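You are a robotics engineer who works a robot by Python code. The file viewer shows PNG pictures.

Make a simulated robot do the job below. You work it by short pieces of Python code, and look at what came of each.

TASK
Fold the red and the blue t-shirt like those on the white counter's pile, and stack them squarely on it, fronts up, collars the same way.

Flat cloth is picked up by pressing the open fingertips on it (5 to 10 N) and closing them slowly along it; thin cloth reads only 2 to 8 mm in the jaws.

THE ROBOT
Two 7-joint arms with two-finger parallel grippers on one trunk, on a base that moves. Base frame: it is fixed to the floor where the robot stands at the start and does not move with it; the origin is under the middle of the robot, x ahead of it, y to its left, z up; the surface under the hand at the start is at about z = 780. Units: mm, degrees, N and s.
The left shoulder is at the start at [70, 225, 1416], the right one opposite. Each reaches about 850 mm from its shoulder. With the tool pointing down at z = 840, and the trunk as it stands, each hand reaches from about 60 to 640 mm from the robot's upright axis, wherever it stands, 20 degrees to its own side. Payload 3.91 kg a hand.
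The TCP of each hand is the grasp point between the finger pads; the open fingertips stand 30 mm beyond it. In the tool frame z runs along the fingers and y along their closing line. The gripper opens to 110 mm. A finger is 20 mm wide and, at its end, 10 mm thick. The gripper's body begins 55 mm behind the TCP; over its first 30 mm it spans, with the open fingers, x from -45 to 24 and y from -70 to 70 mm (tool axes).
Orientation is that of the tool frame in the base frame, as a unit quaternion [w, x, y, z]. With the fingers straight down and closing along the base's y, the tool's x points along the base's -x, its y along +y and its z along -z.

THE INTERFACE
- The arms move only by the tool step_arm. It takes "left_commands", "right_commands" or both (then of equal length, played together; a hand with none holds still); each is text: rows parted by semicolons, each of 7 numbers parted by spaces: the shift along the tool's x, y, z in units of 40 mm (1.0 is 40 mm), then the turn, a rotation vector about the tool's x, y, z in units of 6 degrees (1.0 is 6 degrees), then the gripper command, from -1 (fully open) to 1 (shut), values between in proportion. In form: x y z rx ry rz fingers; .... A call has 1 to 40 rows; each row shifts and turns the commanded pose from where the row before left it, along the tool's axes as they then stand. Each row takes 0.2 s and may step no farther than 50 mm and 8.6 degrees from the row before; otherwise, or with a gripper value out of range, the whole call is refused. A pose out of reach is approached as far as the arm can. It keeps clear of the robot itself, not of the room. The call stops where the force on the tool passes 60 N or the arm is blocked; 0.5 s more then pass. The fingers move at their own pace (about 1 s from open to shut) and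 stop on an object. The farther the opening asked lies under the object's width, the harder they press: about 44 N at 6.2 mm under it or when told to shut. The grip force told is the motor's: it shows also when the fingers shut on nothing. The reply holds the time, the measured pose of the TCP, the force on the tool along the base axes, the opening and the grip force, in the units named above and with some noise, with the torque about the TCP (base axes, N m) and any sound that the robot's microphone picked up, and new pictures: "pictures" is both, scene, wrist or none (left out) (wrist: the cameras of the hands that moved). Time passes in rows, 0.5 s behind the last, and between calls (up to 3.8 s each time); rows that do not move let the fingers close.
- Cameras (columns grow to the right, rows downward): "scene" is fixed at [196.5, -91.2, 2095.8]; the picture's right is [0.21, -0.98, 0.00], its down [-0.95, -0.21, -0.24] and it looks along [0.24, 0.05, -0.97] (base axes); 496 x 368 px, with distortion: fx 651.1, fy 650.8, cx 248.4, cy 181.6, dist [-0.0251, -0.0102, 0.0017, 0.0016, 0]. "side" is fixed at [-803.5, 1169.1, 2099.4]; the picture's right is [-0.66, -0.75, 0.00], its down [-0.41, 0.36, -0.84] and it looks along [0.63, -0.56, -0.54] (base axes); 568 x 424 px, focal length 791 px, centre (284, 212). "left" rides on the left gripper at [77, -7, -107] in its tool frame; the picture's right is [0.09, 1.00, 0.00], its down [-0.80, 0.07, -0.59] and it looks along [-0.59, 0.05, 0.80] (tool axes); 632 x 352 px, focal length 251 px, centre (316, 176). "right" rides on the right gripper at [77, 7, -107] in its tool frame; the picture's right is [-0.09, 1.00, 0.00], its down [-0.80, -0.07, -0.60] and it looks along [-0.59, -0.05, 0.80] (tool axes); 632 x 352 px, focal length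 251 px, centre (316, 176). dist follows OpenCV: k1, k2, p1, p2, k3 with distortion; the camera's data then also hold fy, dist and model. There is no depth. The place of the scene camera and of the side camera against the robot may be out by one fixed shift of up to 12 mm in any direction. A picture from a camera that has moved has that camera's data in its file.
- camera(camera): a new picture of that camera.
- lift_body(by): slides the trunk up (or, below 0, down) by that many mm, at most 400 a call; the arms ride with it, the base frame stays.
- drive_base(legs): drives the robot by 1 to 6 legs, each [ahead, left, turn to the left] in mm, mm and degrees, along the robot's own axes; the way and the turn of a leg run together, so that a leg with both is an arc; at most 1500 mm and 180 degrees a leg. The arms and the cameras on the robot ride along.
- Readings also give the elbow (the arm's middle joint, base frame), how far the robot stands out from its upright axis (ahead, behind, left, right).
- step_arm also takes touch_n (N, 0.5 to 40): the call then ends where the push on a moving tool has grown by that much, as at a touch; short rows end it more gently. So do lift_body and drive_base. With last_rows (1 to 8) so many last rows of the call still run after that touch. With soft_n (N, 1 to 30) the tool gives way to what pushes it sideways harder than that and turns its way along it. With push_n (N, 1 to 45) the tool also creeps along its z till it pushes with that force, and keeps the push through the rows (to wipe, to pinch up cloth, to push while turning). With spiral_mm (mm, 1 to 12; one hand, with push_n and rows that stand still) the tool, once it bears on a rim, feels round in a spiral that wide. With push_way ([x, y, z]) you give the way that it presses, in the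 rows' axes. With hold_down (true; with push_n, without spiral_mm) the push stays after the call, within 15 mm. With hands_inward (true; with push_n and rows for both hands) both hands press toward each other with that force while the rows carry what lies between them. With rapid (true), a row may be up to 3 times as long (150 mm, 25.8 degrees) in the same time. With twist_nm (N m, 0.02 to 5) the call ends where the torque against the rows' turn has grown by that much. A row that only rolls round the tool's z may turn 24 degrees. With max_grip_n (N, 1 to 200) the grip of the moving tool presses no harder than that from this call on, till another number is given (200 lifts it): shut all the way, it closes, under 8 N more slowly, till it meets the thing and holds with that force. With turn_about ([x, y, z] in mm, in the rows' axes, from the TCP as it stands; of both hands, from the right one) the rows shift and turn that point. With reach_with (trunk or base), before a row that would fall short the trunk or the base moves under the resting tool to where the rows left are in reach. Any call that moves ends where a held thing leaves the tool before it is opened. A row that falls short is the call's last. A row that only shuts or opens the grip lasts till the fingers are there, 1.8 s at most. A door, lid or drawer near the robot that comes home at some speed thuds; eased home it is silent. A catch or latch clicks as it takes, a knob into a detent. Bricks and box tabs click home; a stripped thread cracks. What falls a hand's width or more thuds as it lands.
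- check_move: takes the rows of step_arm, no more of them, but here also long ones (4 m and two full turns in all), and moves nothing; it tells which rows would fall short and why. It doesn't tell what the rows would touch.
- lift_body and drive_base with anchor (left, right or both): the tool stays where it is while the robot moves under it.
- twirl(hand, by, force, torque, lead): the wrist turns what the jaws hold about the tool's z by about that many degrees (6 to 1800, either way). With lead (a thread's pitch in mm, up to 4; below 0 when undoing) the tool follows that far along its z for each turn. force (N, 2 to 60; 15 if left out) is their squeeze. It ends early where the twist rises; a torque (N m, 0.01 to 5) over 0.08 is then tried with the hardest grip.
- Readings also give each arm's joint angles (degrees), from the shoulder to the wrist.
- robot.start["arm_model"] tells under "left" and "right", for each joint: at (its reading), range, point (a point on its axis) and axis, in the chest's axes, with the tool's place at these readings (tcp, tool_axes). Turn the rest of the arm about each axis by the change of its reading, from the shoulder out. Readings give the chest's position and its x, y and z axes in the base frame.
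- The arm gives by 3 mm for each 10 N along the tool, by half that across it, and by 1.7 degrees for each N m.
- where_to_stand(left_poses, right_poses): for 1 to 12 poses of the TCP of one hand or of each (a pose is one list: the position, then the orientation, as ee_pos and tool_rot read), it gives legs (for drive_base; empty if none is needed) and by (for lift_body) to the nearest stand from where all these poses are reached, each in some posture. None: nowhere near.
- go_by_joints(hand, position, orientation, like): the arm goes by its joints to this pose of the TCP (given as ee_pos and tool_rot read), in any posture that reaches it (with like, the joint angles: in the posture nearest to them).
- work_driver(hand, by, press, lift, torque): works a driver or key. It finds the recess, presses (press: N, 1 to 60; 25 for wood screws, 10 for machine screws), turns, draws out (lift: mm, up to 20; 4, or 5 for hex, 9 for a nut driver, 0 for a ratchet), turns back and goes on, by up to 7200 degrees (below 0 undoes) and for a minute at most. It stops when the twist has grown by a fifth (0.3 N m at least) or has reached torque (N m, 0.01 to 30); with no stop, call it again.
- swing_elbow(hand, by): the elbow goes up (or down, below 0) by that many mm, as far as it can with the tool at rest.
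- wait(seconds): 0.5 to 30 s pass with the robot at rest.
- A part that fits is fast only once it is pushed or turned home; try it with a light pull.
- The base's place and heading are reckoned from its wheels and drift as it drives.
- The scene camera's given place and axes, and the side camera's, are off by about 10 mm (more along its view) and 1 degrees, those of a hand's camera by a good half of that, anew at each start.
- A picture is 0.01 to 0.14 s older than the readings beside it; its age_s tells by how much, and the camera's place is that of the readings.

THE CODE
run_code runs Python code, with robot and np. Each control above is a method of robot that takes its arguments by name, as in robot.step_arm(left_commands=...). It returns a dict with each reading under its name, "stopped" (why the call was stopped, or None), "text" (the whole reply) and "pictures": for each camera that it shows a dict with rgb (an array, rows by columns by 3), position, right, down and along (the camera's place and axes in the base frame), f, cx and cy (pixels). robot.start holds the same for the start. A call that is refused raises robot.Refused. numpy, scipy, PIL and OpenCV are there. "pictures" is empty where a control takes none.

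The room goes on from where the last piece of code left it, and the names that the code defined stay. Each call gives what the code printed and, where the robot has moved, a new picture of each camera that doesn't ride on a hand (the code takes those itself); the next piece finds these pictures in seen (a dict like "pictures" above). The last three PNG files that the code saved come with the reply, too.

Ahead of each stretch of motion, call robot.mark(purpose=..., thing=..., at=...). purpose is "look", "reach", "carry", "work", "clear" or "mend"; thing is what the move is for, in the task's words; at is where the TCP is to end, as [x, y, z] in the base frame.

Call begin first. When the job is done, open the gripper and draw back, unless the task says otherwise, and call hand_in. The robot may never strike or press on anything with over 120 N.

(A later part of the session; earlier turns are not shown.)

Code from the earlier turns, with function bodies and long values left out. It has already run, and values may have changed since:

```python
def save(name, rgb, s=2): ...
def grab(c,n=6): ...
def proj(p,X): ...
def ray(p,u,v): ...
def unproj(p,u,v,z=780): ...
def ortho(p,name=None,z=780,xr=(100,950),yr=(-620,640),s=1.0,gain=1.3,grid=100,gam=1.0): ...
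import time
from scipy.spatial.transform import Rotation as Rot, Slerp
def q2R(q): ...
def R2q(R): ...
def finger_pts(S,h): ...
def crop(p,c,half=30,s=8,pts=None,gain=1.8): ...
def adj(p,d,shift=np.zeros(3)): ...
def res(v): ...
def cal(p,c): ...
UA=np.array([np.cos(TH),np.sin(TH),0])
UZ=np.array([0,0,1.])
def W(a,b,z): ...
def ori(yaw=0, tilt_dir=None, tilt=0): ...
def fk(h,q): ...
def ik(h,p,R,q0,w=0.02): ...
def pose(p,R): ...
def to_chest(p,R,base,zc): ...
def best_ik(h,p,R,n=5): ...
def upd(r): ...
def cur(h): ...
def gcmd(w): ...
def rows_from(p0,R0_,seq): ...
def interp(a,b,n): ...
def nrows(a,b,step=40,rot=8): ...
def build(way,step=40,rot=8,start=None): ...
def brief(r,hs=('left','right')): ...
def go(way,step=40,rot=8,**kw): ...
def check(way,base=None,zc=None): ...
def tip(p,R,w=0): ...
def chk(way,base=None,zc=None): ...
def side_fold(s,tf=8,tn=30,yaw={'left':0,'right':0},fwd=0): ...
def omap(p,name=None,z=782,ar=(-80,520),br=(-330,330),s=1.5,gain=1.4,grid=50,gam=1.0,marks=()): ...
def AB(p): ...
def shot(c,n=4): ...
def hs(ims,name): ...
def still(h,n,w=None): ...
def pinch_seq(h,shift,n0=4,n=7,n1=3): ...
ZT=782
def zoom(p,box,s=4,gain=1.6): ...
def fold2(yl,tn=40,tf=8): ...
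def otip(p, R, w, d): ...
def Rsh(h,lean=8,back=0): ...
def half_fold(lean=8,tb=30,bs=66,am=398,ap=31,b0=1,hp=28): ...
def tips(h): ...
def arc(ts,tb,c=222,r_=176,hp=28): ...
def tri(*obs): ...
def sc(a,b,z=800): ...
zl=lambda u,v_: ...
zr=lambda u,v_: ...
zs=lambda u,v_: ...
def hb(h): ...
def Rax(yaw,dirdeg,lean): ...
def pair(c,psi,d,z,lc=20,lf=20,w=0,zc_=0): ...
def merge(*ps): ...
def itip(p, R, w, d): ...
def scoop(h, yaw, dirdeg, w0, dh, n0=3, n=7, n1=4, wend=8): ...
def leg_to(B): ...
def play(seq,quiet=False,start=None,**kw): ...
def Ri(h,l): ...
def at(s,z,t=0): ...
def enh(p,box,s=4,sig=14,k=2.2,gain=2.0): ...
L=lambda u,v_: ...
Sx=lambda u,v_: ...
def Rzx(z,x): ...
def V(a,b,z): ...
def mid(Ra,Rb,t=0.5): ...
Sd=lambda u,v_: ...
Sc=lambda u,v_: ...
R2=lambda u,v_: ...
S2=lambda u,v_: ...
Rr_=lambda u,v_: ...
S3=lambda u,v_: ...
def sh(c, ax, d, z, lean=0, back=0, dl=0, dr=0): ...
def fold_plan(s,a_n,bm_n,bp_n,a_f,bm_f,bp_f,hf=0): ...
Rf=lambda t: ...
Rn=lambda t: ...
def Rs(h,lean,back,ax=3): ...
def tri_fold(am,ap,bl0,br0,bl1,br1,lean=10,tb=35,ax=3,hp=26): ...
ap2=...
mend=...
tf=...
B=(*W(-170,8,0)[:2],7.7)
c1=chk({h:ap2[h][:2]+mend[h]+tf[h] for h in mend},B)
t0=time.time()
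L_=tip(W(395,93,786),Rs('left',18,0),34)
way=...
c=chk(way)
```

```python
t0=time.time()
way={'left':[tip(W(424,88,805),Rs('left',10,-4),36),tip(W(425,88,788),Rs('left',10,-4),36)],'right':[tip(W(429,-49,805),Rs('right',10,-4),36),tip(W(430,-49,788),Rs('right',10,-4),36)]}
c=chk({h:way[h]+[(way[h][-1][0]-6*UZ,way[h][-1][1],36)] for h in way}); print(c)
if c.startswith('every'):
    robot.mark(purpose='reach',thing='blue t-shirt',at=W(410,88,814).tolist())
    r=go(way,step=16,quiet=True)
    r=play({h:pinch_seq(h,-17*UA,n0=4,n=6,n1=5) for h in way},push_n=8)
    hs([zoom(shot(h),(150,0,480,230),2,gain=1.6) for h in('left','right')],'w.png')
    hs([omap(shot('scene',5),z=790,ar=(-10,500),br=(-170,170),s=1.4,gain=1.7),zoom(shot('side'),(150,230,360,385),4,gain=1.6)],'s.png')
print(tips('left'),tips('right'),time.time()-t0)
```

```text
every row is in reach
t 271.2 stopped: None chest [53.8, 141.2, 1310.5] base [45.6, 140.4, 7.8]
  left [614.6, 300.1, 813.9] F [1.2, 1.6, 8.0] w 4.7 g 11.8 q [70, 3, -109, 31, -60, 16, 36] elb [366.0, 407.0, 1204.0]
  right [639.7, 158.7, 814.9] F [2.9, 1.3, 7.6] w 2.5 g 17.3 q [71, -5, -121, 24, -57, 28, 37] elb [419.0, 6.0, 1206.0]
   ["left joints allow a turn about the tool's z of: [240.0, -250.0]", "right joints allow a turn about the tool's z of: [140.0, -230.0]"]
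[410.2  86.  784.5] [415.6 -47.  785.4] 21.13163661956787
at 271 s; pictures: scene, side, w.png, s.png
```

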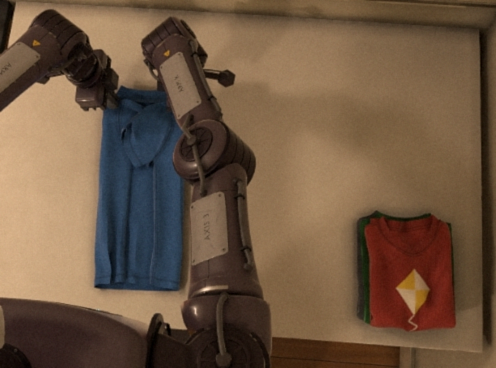

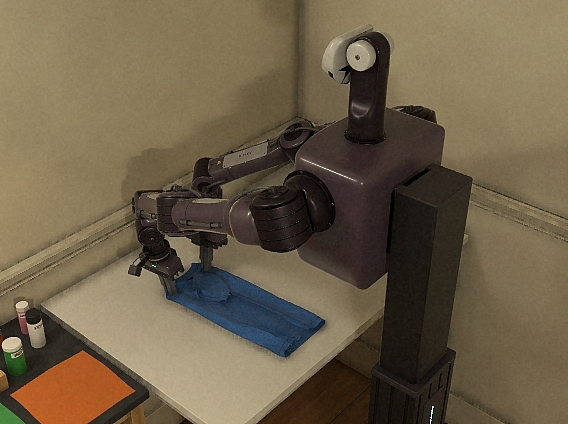

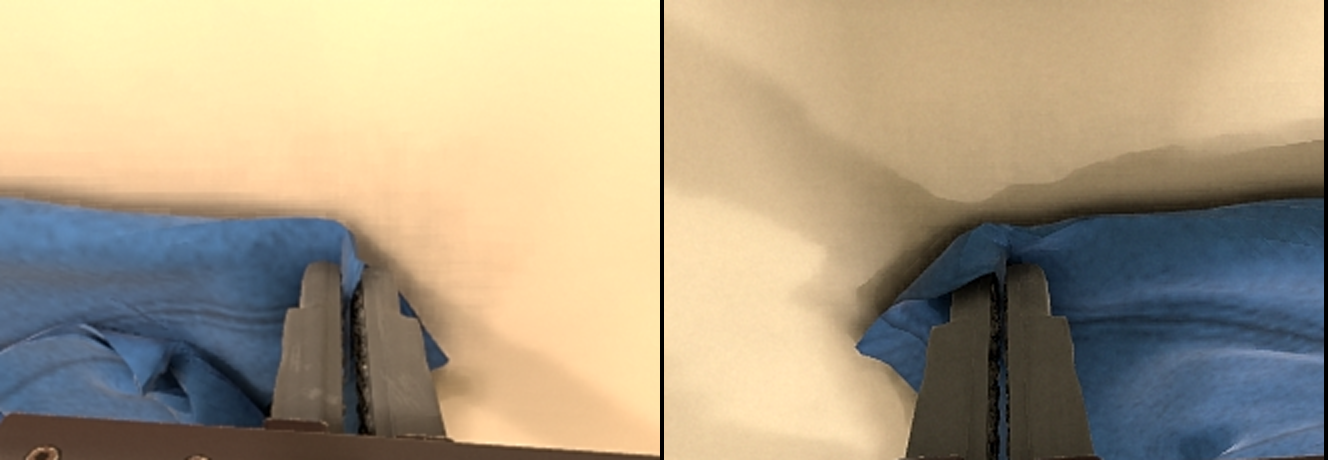

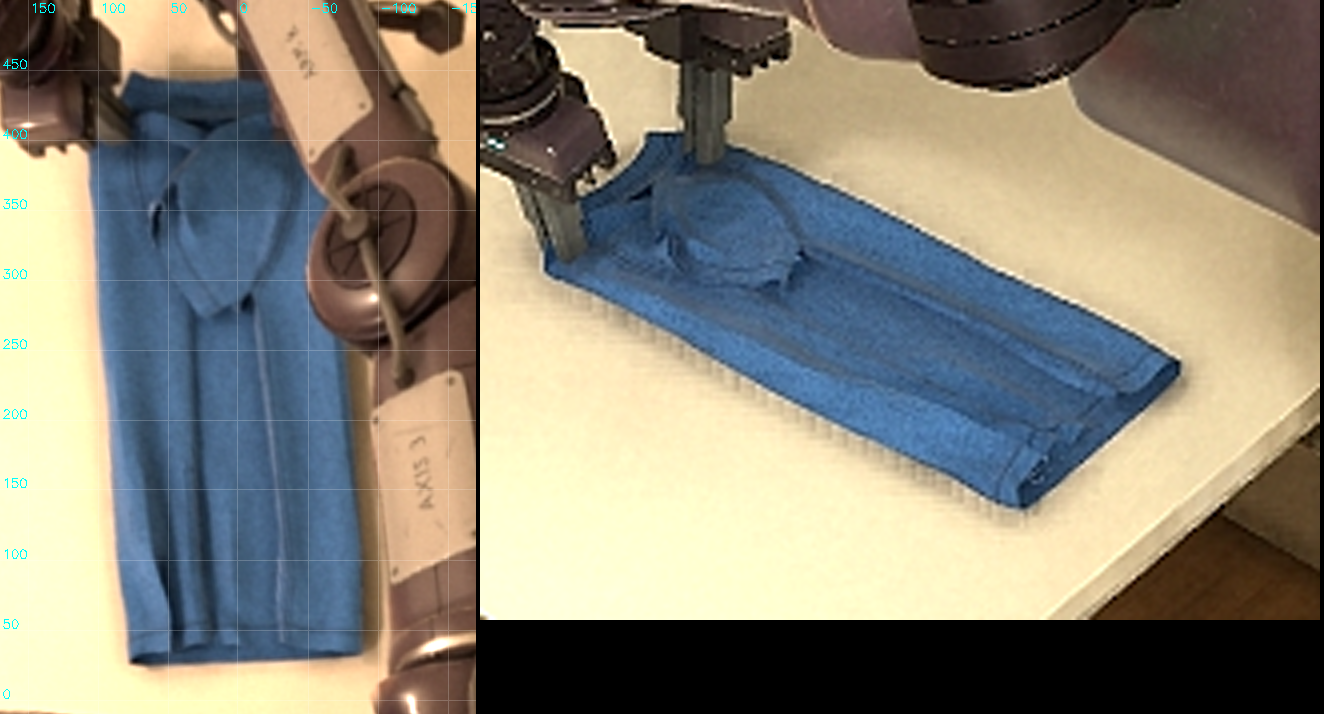

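```python
t0=time.time()
tf=tri_fold(413,56,86,-47,64,-71,tb=36)
c=chk(tf); print(c)
if c.startswith('every'):
    robot.mark(purpose='work',thing='blue t-shirt',at=tf['left'][-1][0].tolist())
    r=go(tf,step=32,rot=6)
    hs([zoom(shot(h),(130,0,500,230),2,gain=1.6) for h in('left','right')],'w.png')
    hs([omap(shot('scene',6),z=800,ar=(-30,280),br=(-150,150),s=2.2,gain=1.8),zoom(shot('side'),(190,250,360,375),5,gain=1.6)],'s.png')
print(tips('left'),tips('right'),time.time()-t0)
```

```text
every row is in reach
t 276.1 stopped: None chest [51.9, 140.3, 1310.2] base [45.6, 140.4, 7.8]
  left [241.6, 225.9, 829.0] F [0.5, -0.2, -0.3] w 4.7 g 11.3 q [62, 12, -141, 121, -34, -88, 87] elb [332.0, 458.0, 1158.0]
  right [267.7, 81.1, 830.8] F [-1.0, -1.4, 0.9] w 2.5 g 16.7 q [40, 33, -144, 120, 82, -59, -40] elb [324.0, -203.0, 1103.0]
   ["left joints allow a turn about the tool's z of: [290.0, -100.0]", "right joints allow a turn about the tool's z of: [230.0, -130.0]"]
[ 50.   63.8 805. ] [ 55.6 -73.1 806.7] 32.479920625686646
at 276 s; pictures: scene, side, w.png, s.png
```

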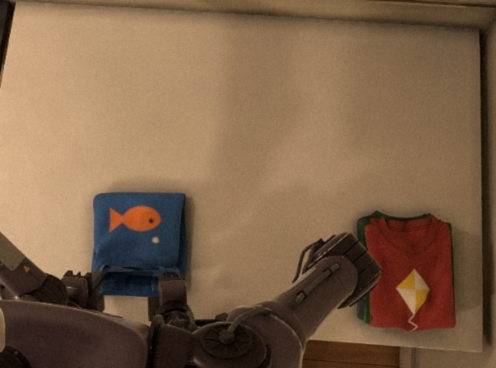

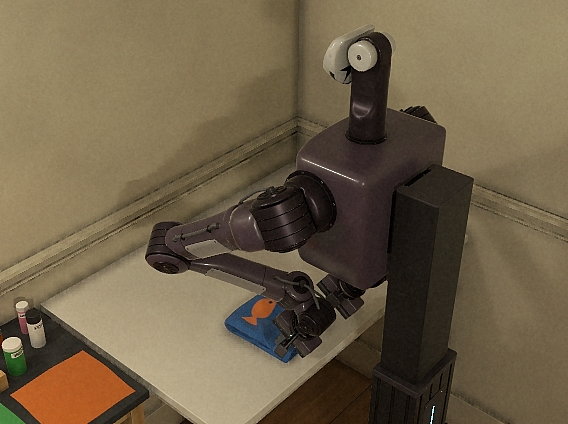

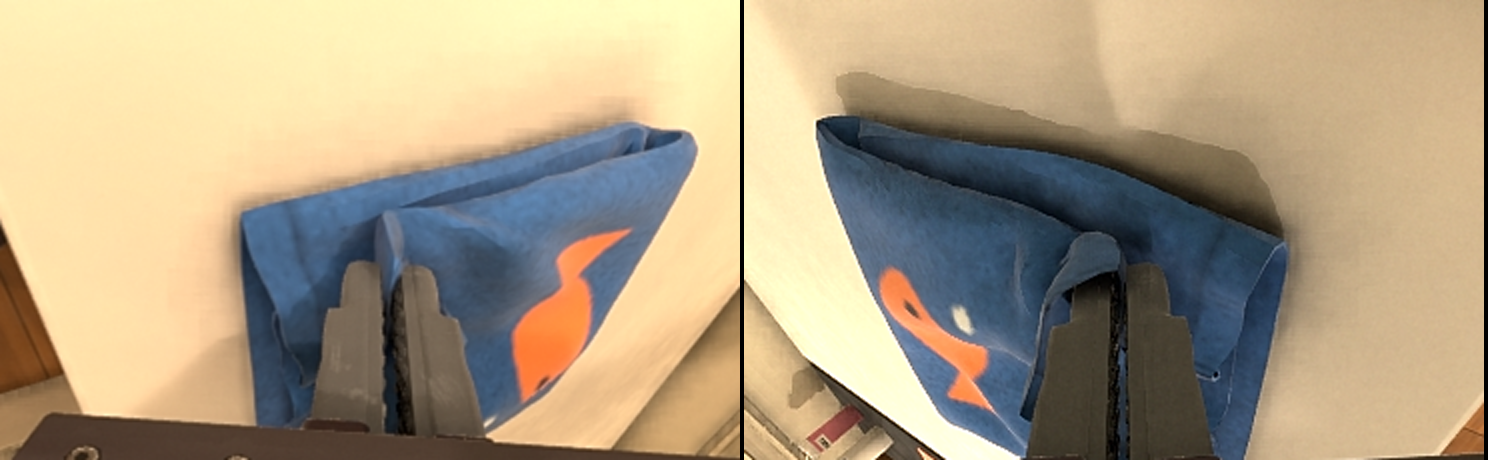

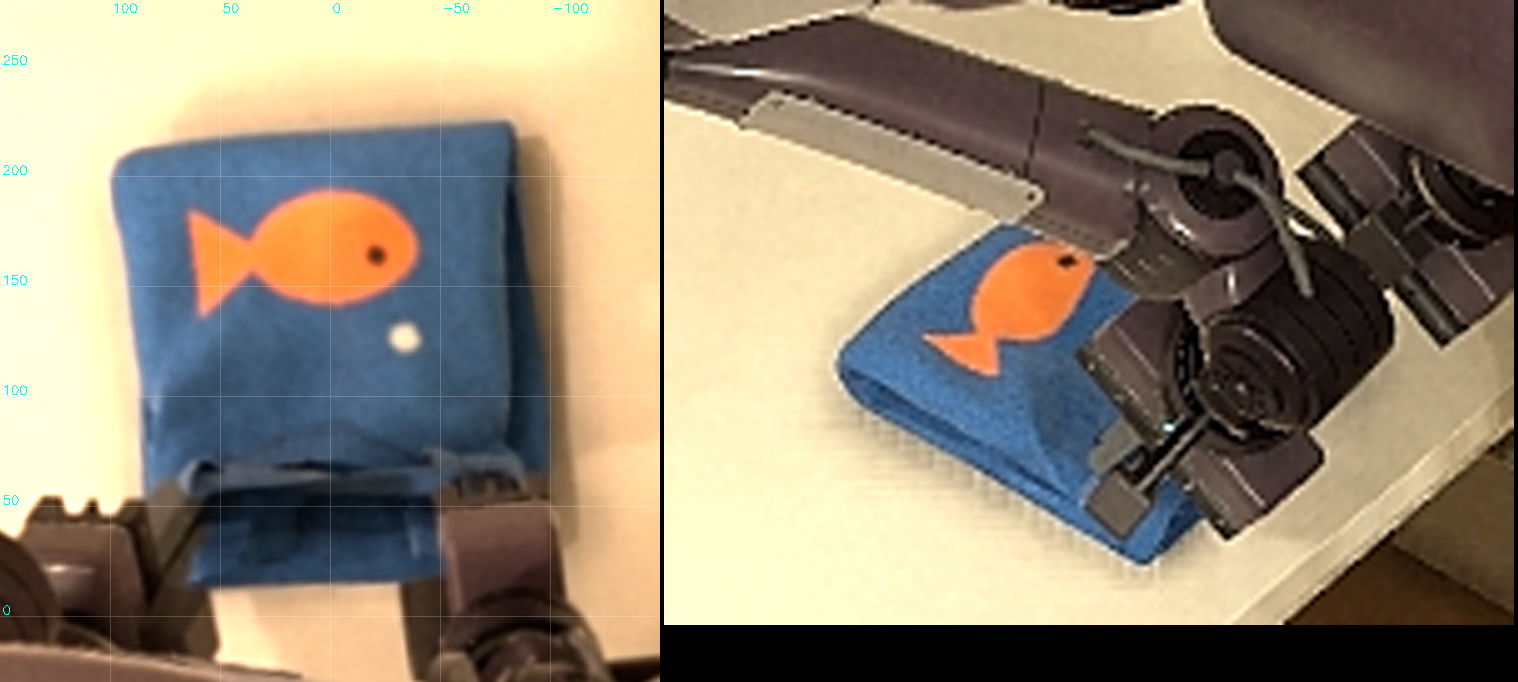

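```python
t0=time.time()
TB=36
pre={'left':[tip(W(40,60,ZT+21),Rs('left',10,TB),0)],'right':[tip(W(45,-80,ZT+22),Rs('right',10,TB),0)]}
up={'left':[tip(W(22,60,ZT+44),Rs('left',10,30),24),tip(W(30,80,ZT+75),Rs('left',10,10),30)],'right':[tip(W(27,-80,ZT+45),Rs('right',10,30),24),tip(W(70,-90,ZT+75),Rs('right',10,10),30)]}
c=chk({h:pre[h]+up[h] for h in pre}); print(c)
if c.startswith('every'):
    s1=build(pre,step=5); st={h:pre[h][-1] for h in pre}
    s2={h:[(st[h][0],st[h][1],w_) for w_ in (20,)] for h in pre}; st={h:s2[h][-1] for h in pre}
    s3=build(up,step=14,rot=7,start=st)
    robot.mark(purpose='clear',thing='blue t-shirt',at=up['left'][-1][0].tolist())
    r=play({h:s1[h]+s2[h]+s3[h] for h in pre})
    hs([zoom(shot(h),(100,0,530,230),1.7,gain=1.6) for h in('left','right')],'w.png')
    hs([omap(shot('scene',6),z=800,ar=(-30,280),br=(-150,150),s=2.2,gain=1.8),zoom(shot('side'),(190,250,360,375),5,gain=1.6)],'s.png')
print(tips('left'),tips('right'),time.time()-t0)
```

```text
every row is in reach
t 280.7 stopped: None chest [51.4, 140.6, 1311.1] base [45.6, 140.4, 7.8]
  left [232.2, 242.3, 885.5] F [-1.3, 0.2, -0.1] w 28.4 g 0.1 q [36, 44, -90, 135, -68, -63, 73] elb [191.0, 585.0, 1126.0]
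  right [296.5, 69.2, 885.8] F [-1.2, 1.2, 0.3] w 28.4 g 0.1 q [14, 52, -60, 134, -66, -57, 45] elb [236.0, -288.0, 1120.0]
   ["left joints allow a turn about the tool's z of: [280.0, -260.0]", "right joints allow a turn about the tool's z of: [280.0, -230.0]"]
[ 30.8  80.3 856.4] [ 70.9 -89.1 856.8] 21.477121591567993
at 281 s; pictures: scene, side, w.png, s.png
```

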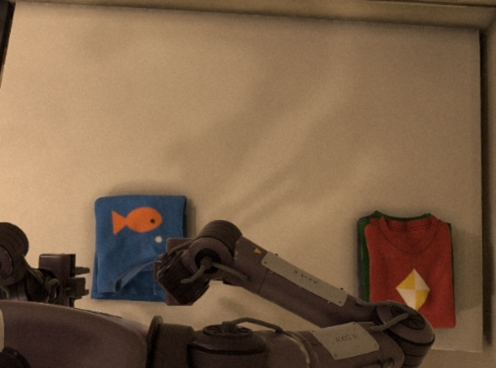

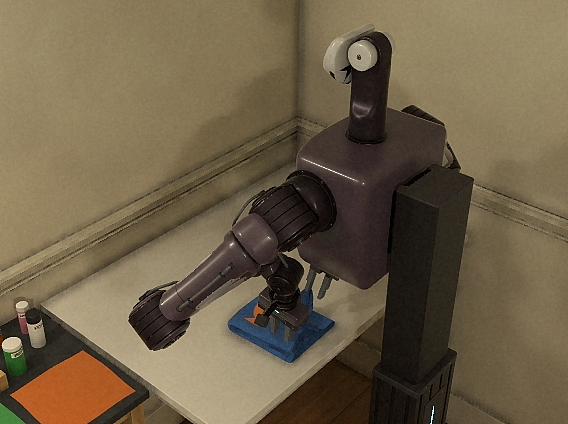

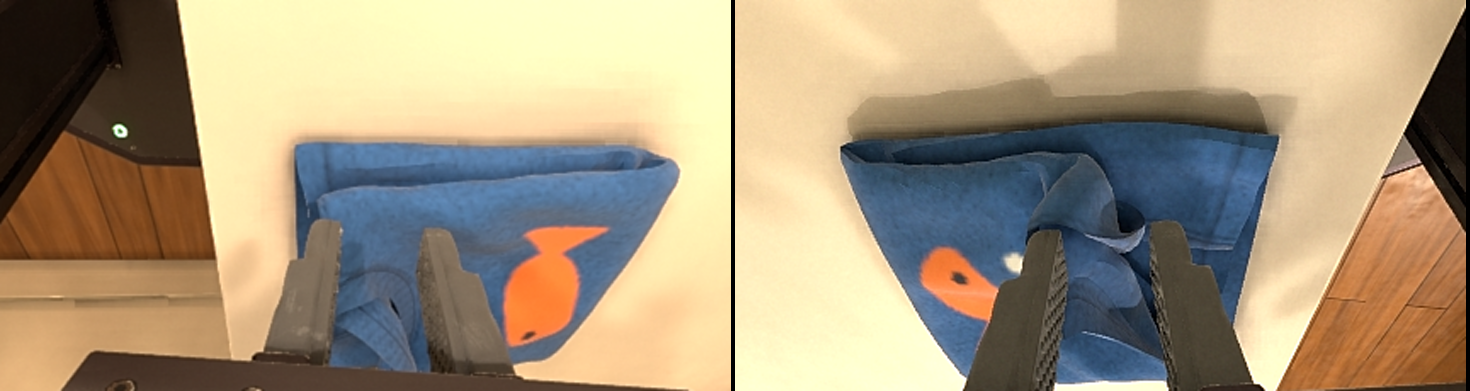

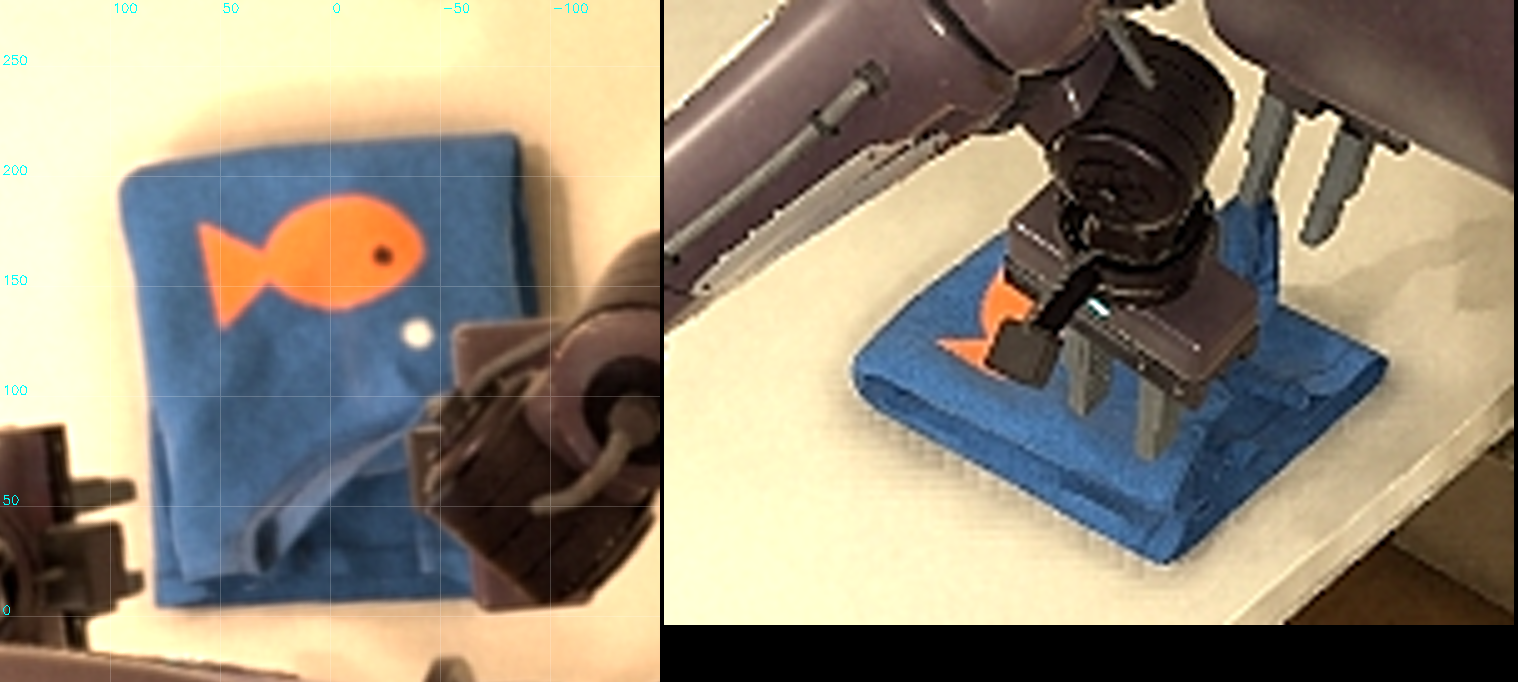

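```python
pr=shot('right',5); ps=shot('side',8); pl=shot('left',4)
hs([enh(pr,(220,50,400,240),4.2,gain=1.5,k=0.8),enh(ps,(275,270,345,340),10,gain=1.5,k=0.8)],'w.png')
print(tips('right'))
```

```text
[ 70.9 -89.1 856.8]
at 281 s; pictures: w.png
```

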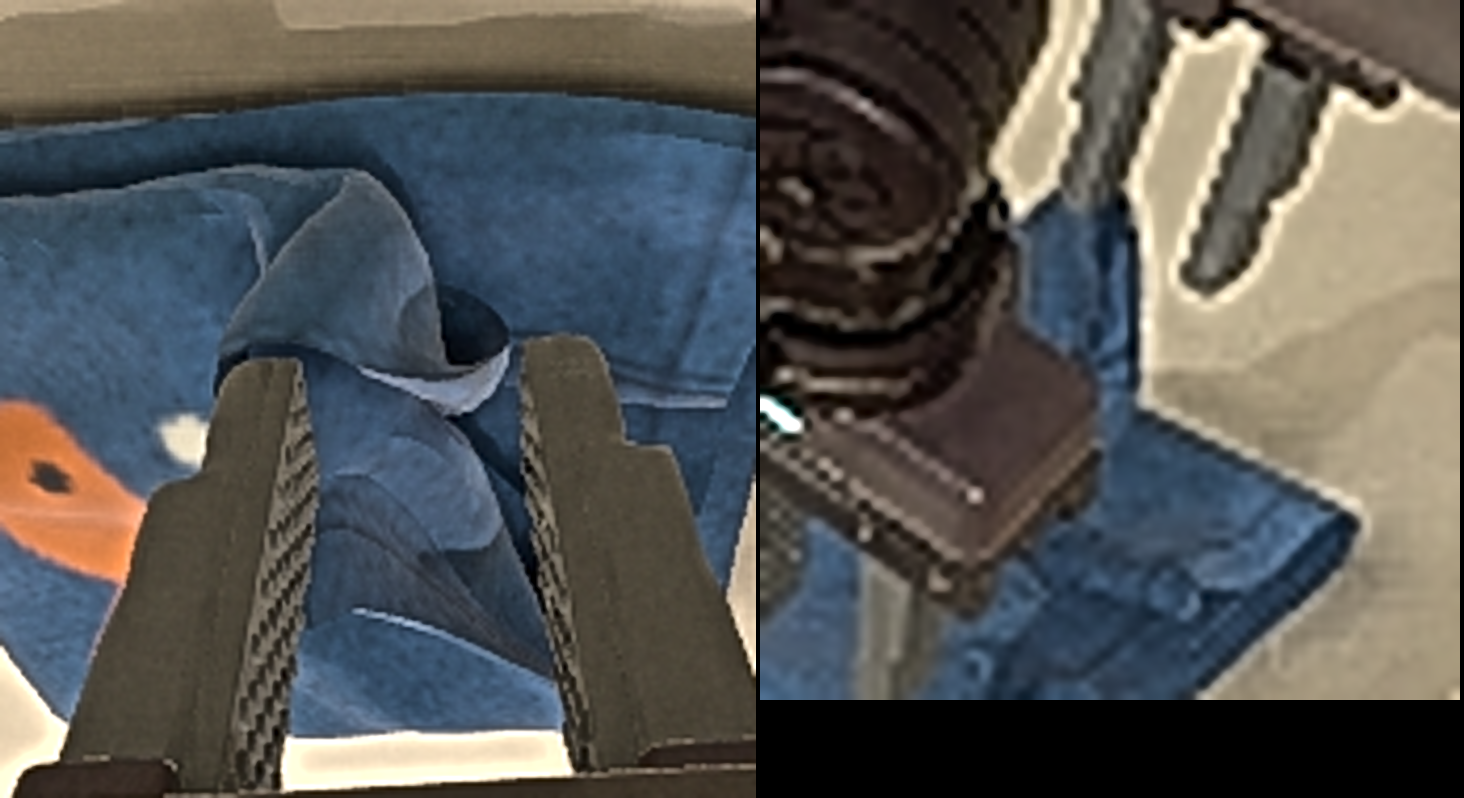

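```python
t0=time.time()
way={'right':[tip(W(64,-89,ZT+102),Rs('right',10,8),26),tip(W(100,-76,ZT+108),Rs('right',10,2),6),tip(W(128,-70,ZT+90),Rs('right',10,0),6)]}
c=chk(way); print(c)
if c.startswith('every'):
    robot.mark(purpose='mend',thing='blue t-shirt',at=W(10,-72,835).tolist())
    r=go(way,step=16)
    pr=shot('right',4); ps=shot('side',6); pl=shot('left',3)
    hs([zoom(pr,(130,0,500,230),2,gain=1.6),zoom(ps,(230,270,350,375),5,gain=1.6)],'w.png')
    hs([omap(shot('scene',6),z=800,ar=(-30,280),br=(-150,150),s=2.2,gain=1.8),zoom(pl,(130,0,500,230),2,gain=1.6)],'s.png')
print(time.time()-t0)
```

```text
every row is in reach
t 282.9 stopped: None chest [52.0, 140.9, 1311.5] base [45.6, 140.4, 7.8]
  right [355.3, 97.7, 900.5] F [-0.9, -1.0, 0.7] w 5.8 g 0.0 q [50, 43, -80, 122, -78, -31, 68] elb [354.0, -235.1, 1164.0]
   ["right joints allow a turn about the tool's z of: [100.0, -260.0]"]
11.256952285766602
at 283 s; pictures: scene, side, w.png, s.png
```

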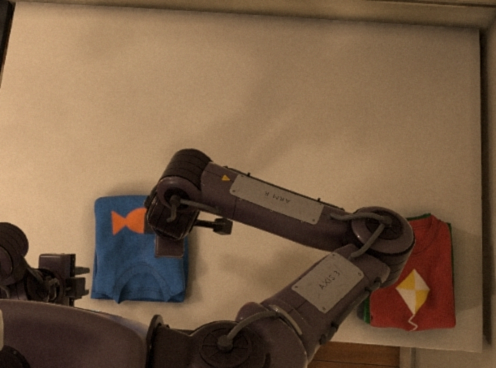

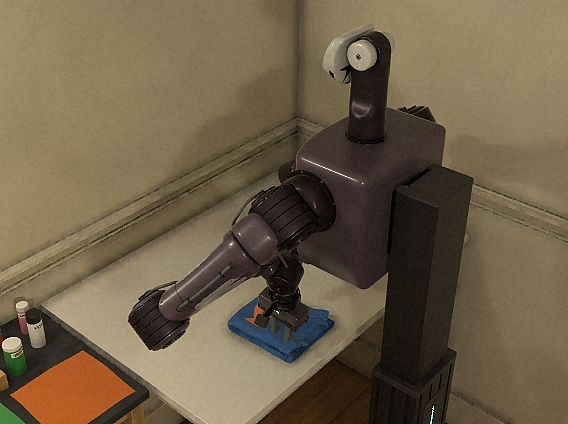

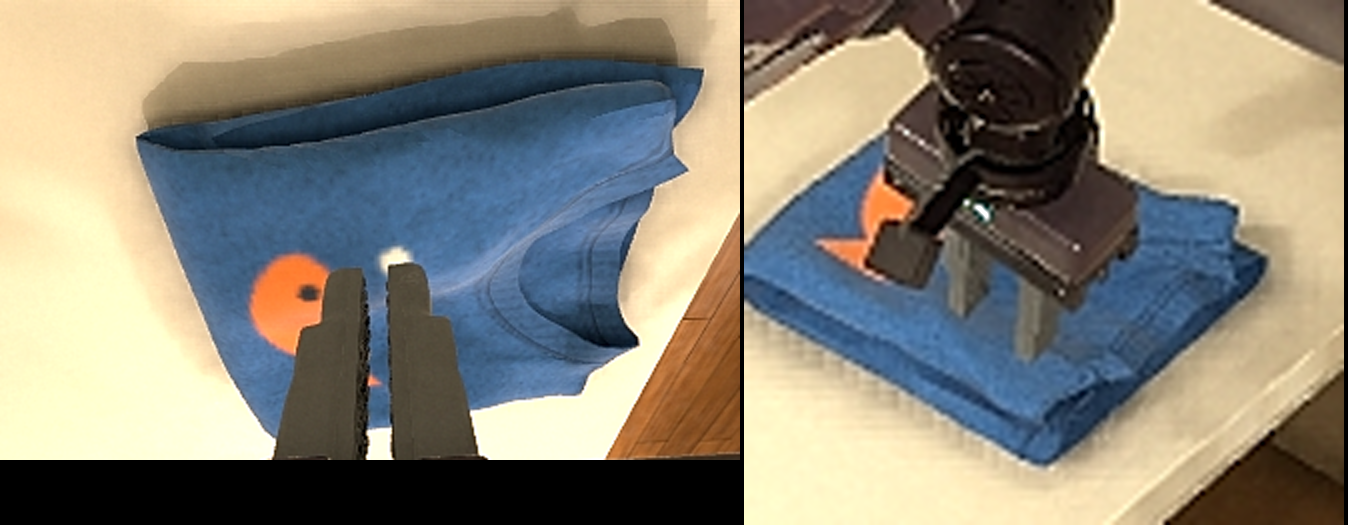

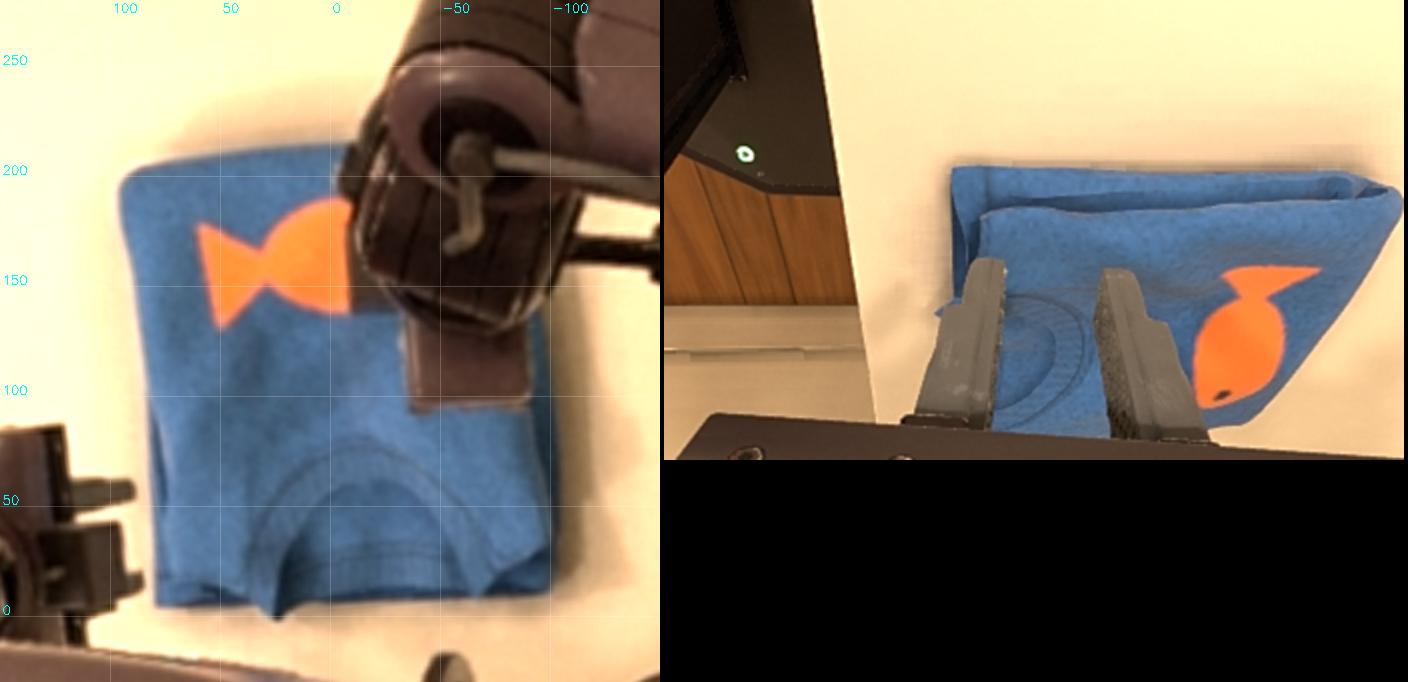

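```python
PS=7.7+5; YW=PS-90
def hov_plan():
    return {'left':[tip(W(25,40,ZT+75),ori(YW,PS,5),38),tip(W(22,-14,ZT+62),ori(YW,PS,4),38),tip(W(21,-14,ZT+50),ori(YW,PS,4),38)],
     'right':[tip(W(170,-70,ZT+90),ori(7.7+160),32),tip(W(200,-25,ZT+75),ori(7.7+220,PS+180,7),32),tip(W(204,3,ZT+55),ori(YW,PS+180,7),32)]}
app=hov_plan()
g0={'left':tip(W(21,-14,ZT+3),ori(YW,PS,4),38),'right':tip(W(203,3,ZT+2),ori(YW,PS+180,7),32)}
g1={'left':tip(W(38,-13,ZT+3),ori(YW,PS,12),38),'right':tip(W(189,2,ZT+2),ori(YW,PS+180,7),32)}
for da in (-170,-215):
    rot=[pair(W(a_+da+215,b_,0),PS-an,152,ZT+z_,l1,l2) for a_,b_,an,z_,l1,l2 in ((114-(da+215),-5,0,40,14,12),(175,8,15,110,18,18),(225,28,62,150,20,20),(268,45,121,175,20,20))]
    w=merge(g0,g1,*rot); print(da,chk({h:app[h]+w[h] for h in w},(*W(da,8,0)[:2],7.8)))
```

```text
-170 left hand would fall short: row 6 (row 6: the arm would meet the robot's body; short by 12.0 mm and 1.0 degrees
-215 every row is in reach
at 283 s; pictures: scene, side
```

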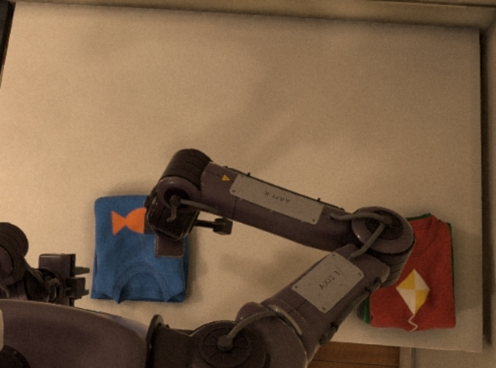

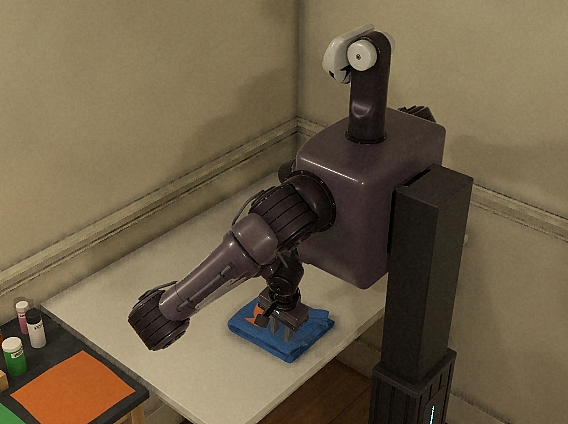

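```python
t0=time.time()
robot.mark(purpose='reach',thing='blue t-shirt',at=W(36,-14,814).tolist())
r=go(app)
pl,pr=shot('left'),shot('right')
hs([omap(pl,z=786,ar=(-50,150),br=(-120,100),s=3,gain=1.6,marks=[(2,-15),(40,-12)]),omap(pr,z=796,ar=(100,300),br=(-110,110),s=3,gain=1.6,marks=[(187,2),(219,4)])],'m.png')
hs([zoom(pl,(130,0,530,230),1.8),zoom(pr,(100,0,500,230),1.8)],'w.png')
print(time.time()-t0)
```

```text
t 288.6 stopped: None chest [53.4, 140.7, 1310.6] base [45.6, 140.4, 7.8]
  left [239.7, 142.4, 862.6] F [0.2, 1.2, 3.1] w 38.5 g 0.1 q [76, -8, -122, 114, -70, -28, 126] elb [376.0, 356.0, 1229.0]
  right [424.2, 185.5, 867.3] F [-1.4, -2.0, 0.5] w 31.7 g 0.1 q [88, 6, -123, 92, -58, 4, -100] elb [448.0, -48.0, 1289.0]
   ["left joints allow a turn about the tool's z of: [0.0, -50.0]", "right joints allow a turn about the tool's z of: [280.0, -90.0]"]
4.811320066452026
at 289 s; pictures: scene, side, m.png, w.png
```

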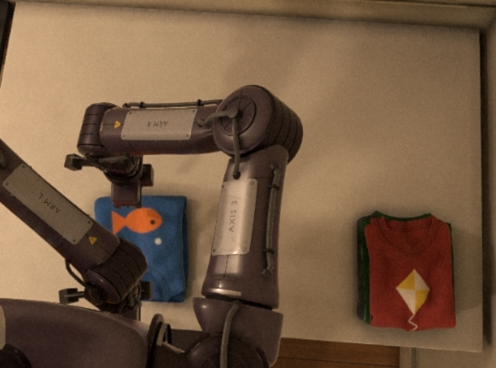

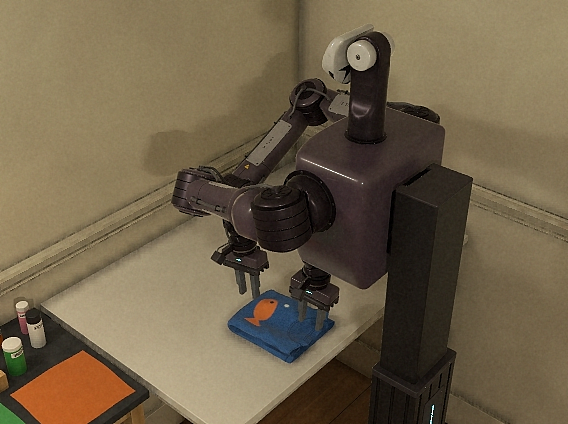

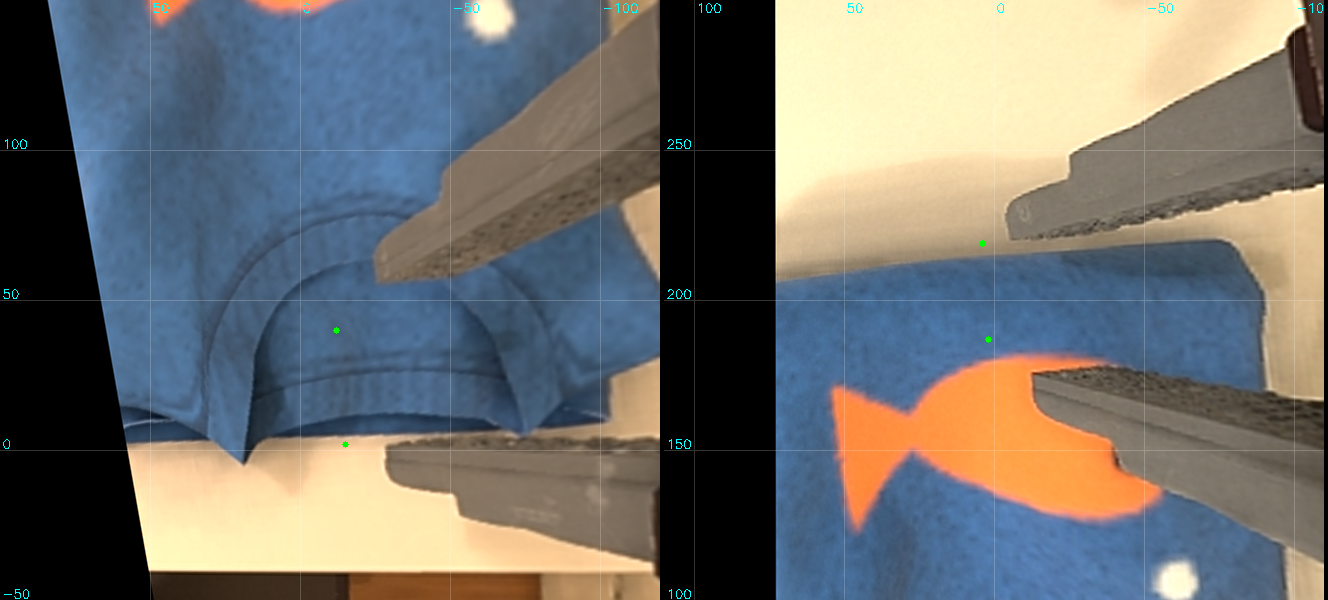

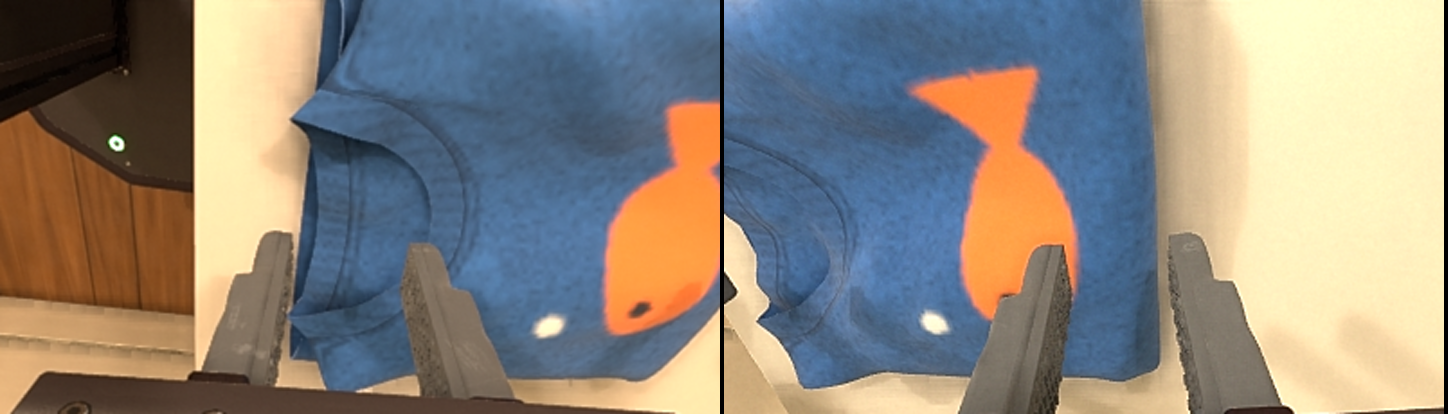

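```python
t0=time.time()
def scoop2(h,yaw,dirdeg,w0,dh,n0=4,n=5,n1=5,wend=7,follow=1.0,lmax=14):
    d=np.array([np.cos(np.radians(dirdeg)),np.sin(np.radians(dirdeg)),0])
    p,R=cur(h); y=R.apply([0,1,0]); y=y*np.sign(y@d); P_=p+y*w0/2+R.apply([0,0,30])
    out=[(p,R,w0)]*n0
    for w in list(np.linspace(w0,13,n+1)[1:])+[0]:
        we=max(w,wend); lam=min(lmax,np.degrees(np.arcsin(dh/(we+8))))
        q=itip(P_-d*(1-follow)*(w0-we)/2,ori(yaw,dirdeg,lam),we,d); out.append((q[0],q[1],w))
    return out+[out[-1]]*n1
U0=V(np.cos(np.radians(5)),np.sin(np.radians(5)),0)
robot.mark(purpose='reach',thing='blue t-shirt',at=W(36,-14,814).tolist())
way={'left':[tip(W(20,-15,787),ori(YW,PS,4.5),38)],'right':[tip(W(202,3,787),ori(YW,PS+180,6),32)]}
r=go(way,step=16,quiet=True); brief(r)
sl=scoop2('left',YW,PS,38,3.5,lmax=12); sr=scoop2('right',YW,PS+180,32,4.2,wend=9,lmax=9)
print(chk({'left':[sl[-1]],'right':[sr[-1]]}))
r=play({'left':sl,'right':sr},push_n=8)
pl,pr=shot('left'),shot('right')
hs([zoom(pl,(130,0,530,230),1.8),zoom(pr,(100,0,500,230),1.8)],'w.png')
hs([omap(shot('scene'),z=800,ar=(-30,250),br=(-150,150),s=2,gain=1.8),zoom(shot('side'),(200,270,350,375),5.3)],'s.png')
print(tips('left'),tips('right'),time.time()-t0)
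```

```text
t 289.9 stopped: None chest [53.3, 141.1, 1309.7] base [45.6, 140.4, 7.8]
  left [237.5, 142.2, 816.1] F [-0.5, 0.5, 2.3] w 38.5 g 0.0 q [70, -8, -127, 107, -65, -32, 120] elb [365.0, 355.0, 1198.0]
  right [421.3, 184.5, 816.6] F [0.3, 0.4, 1.4] w 31.7 g 0.3 q [82, 4, -127, 86, -54, 0, -102] elb [442.0, -35.0, 1257.0]
   ["left joints allow a turn about the tool's z of: [80.0, -60.0]", "right joints allow a turn about the tool's z of: [290.0, -80.0]"]
every row is in reach
t 293.1 stopped: None chest [52.1, 140.8, 1309.7] base [45.6, 140.5, 7.8]
  left [248.8, 144.6, 811.5] F [-2.2, 0.6, 7.6] w 3.6 g 14.0 q [69, -11, -129, 105, -69, -39, 126] elb [361.0, 337.0, 1193.0]
  right [412.0, 183.2, 813.7] F [1.8, 0.2, 6.9] w 4.3 g 44.1 q [81, 4, -126, 85, -54, 3, -103] elb [441.0, -35.0, 1252.0]
   ["left joints allow a turn about the tool's z of: [50.0, -60.0]", "right joints allow a turn about the tool's z of: [290.0, -80.0]"]
[ 34.8 -13.1 782.2] [190.9   2.4 784.1] 25.833048820495605
at 293 s; pictures: scene, side, w.png, s.png
```

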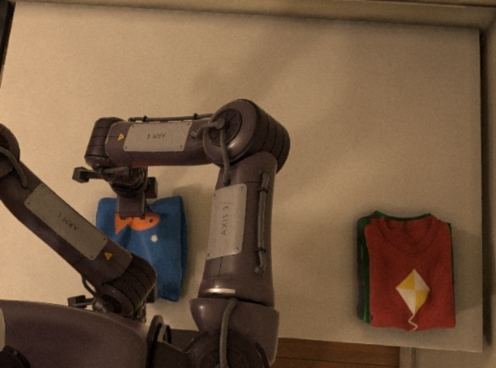

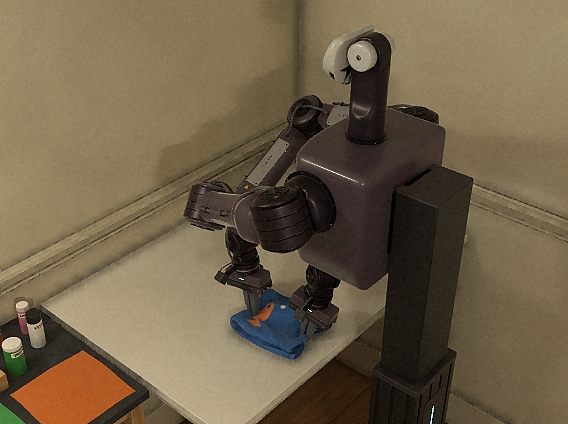

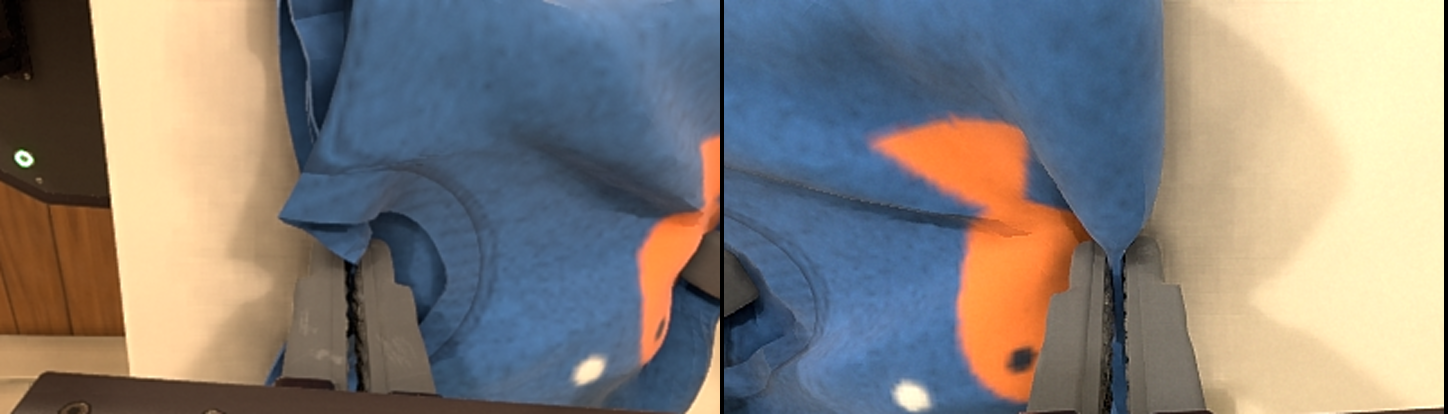

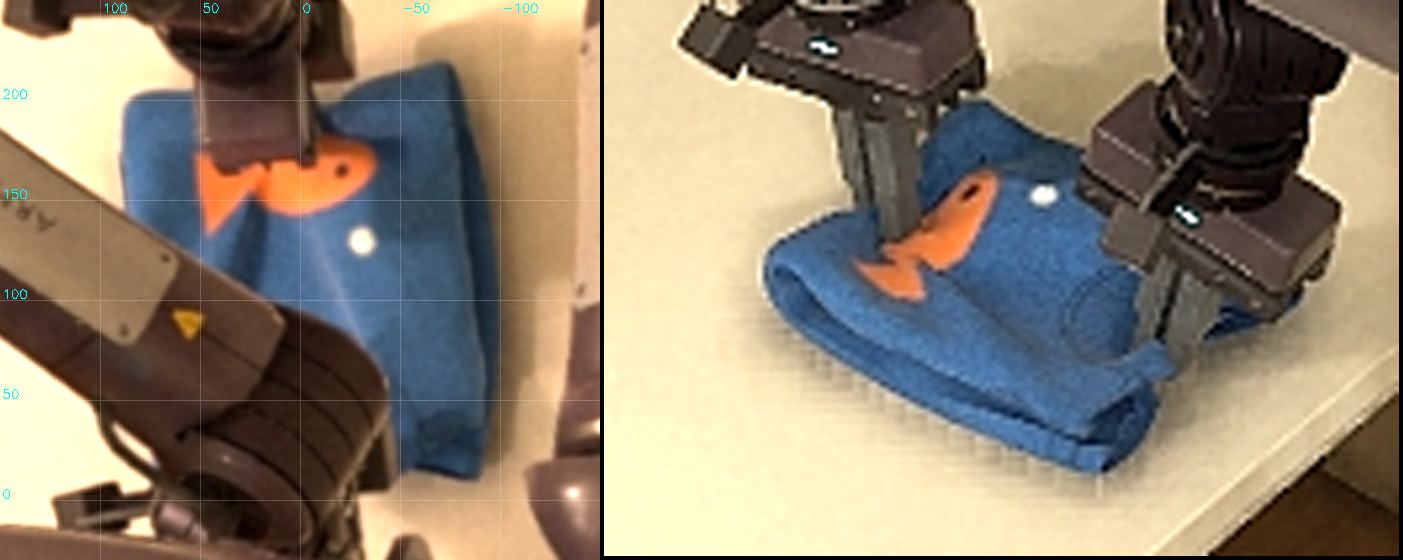

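```python
rot=[pair(W(a,b,0),PS-an,157,ZT+z,l1,l2) for a,b,an,z,l1,l2 in ((135,-4,0,40,12,12),(220,8,15,110,18,18),(270,28,62,150,20,20),(313,45,121,175,20,20))]
print(chk(merge(*rot)))
for h in('left','right'): print(h,AB(tips(h)))
p=shot('scene',3); omap(p,'m0.png',z=800,ar=(-80,400),br=(-700,200),s=1.2)
```

```text
every row is in reach
left [-204.57199955 -141.26392675  782.2       ]
right [ -47.8027362 -146.8189307  784.1      ]
at 293 s; pictures: scene, side, m0.png
```

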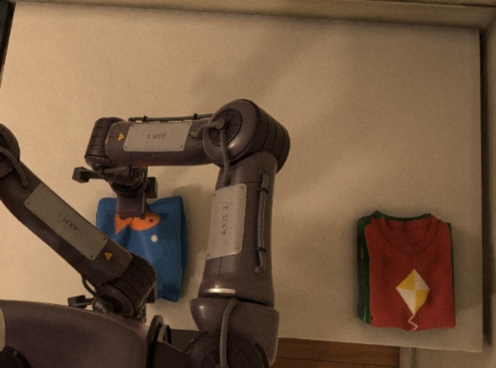

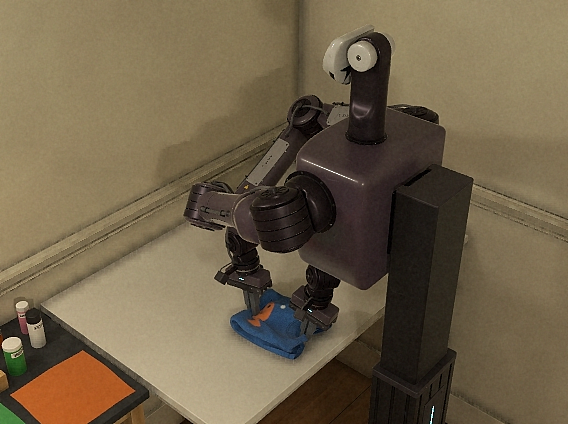

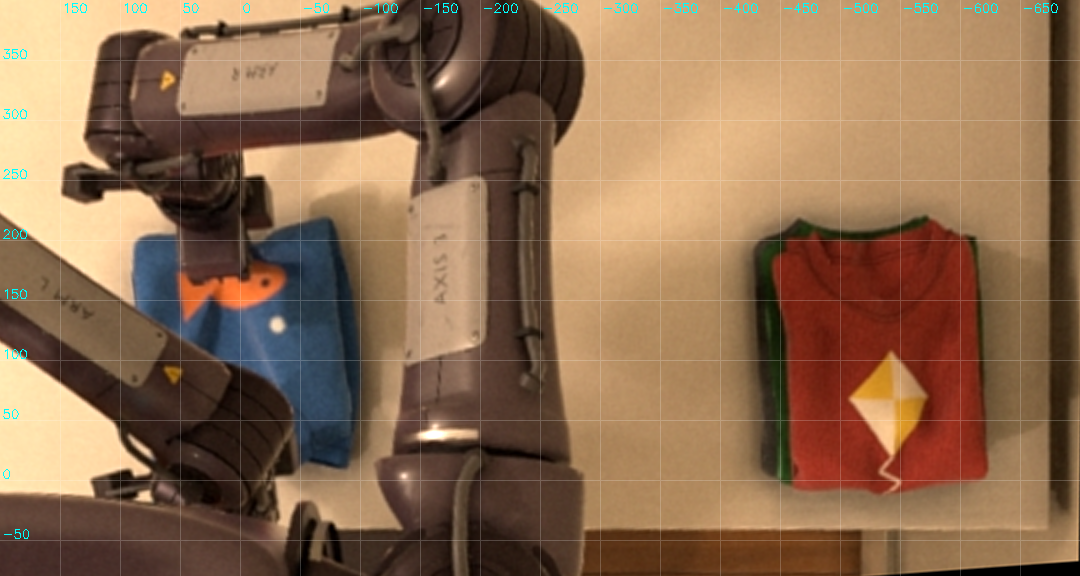

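```python
print(tips('left'),tips('right'))
robot.mark(purpose='carry',thing='folded blue t-shirt',at=[float(v) for v in rot[-1]['right'][0]])
r=go(merge(*rot),step=24,rot=6,pictures='wrist')
print(tips('left'),tips('right'))
hs([enh(r['pictures']['left']['rgb']) if False else r['pictures']['left']['rgb'],r['pictures']['right']['rgb']],'w.png') if r['pictures'] else None
```

```text
[ 34.8 -13.1 782.2] [190.9   2.4 784.1]
t 298.6 stopped: None chest [54.8, 140.9, 1311.3] base [45.6, 140.4, 7.8]
  left [551.1, 325.7, 983.4] F [-2.3, 1.1, 1.2] w 3.6 g 14.0 q [104, 28, -128, 85, -48, 32, -55] elb [334.0, 536.0, 1366.0]
  right [493.8, 156.1, 981.5] F [1.2, 1.2, -0.7] w 4.0 g 44.1 q [80, 38, -94, 111, -63, -13, 4] elb [413.0, -209.0, 1268.0]
   ["left joints allow a turn about the tool's z of: [130.0, -240.0]", "right joints allow a turn about the tool's z of: [170.0, -200.0]"]
[348.1 115.8 955.3] [277.3 -26.  953.3]
at 299 s; pictures: scene, side, w.png
```

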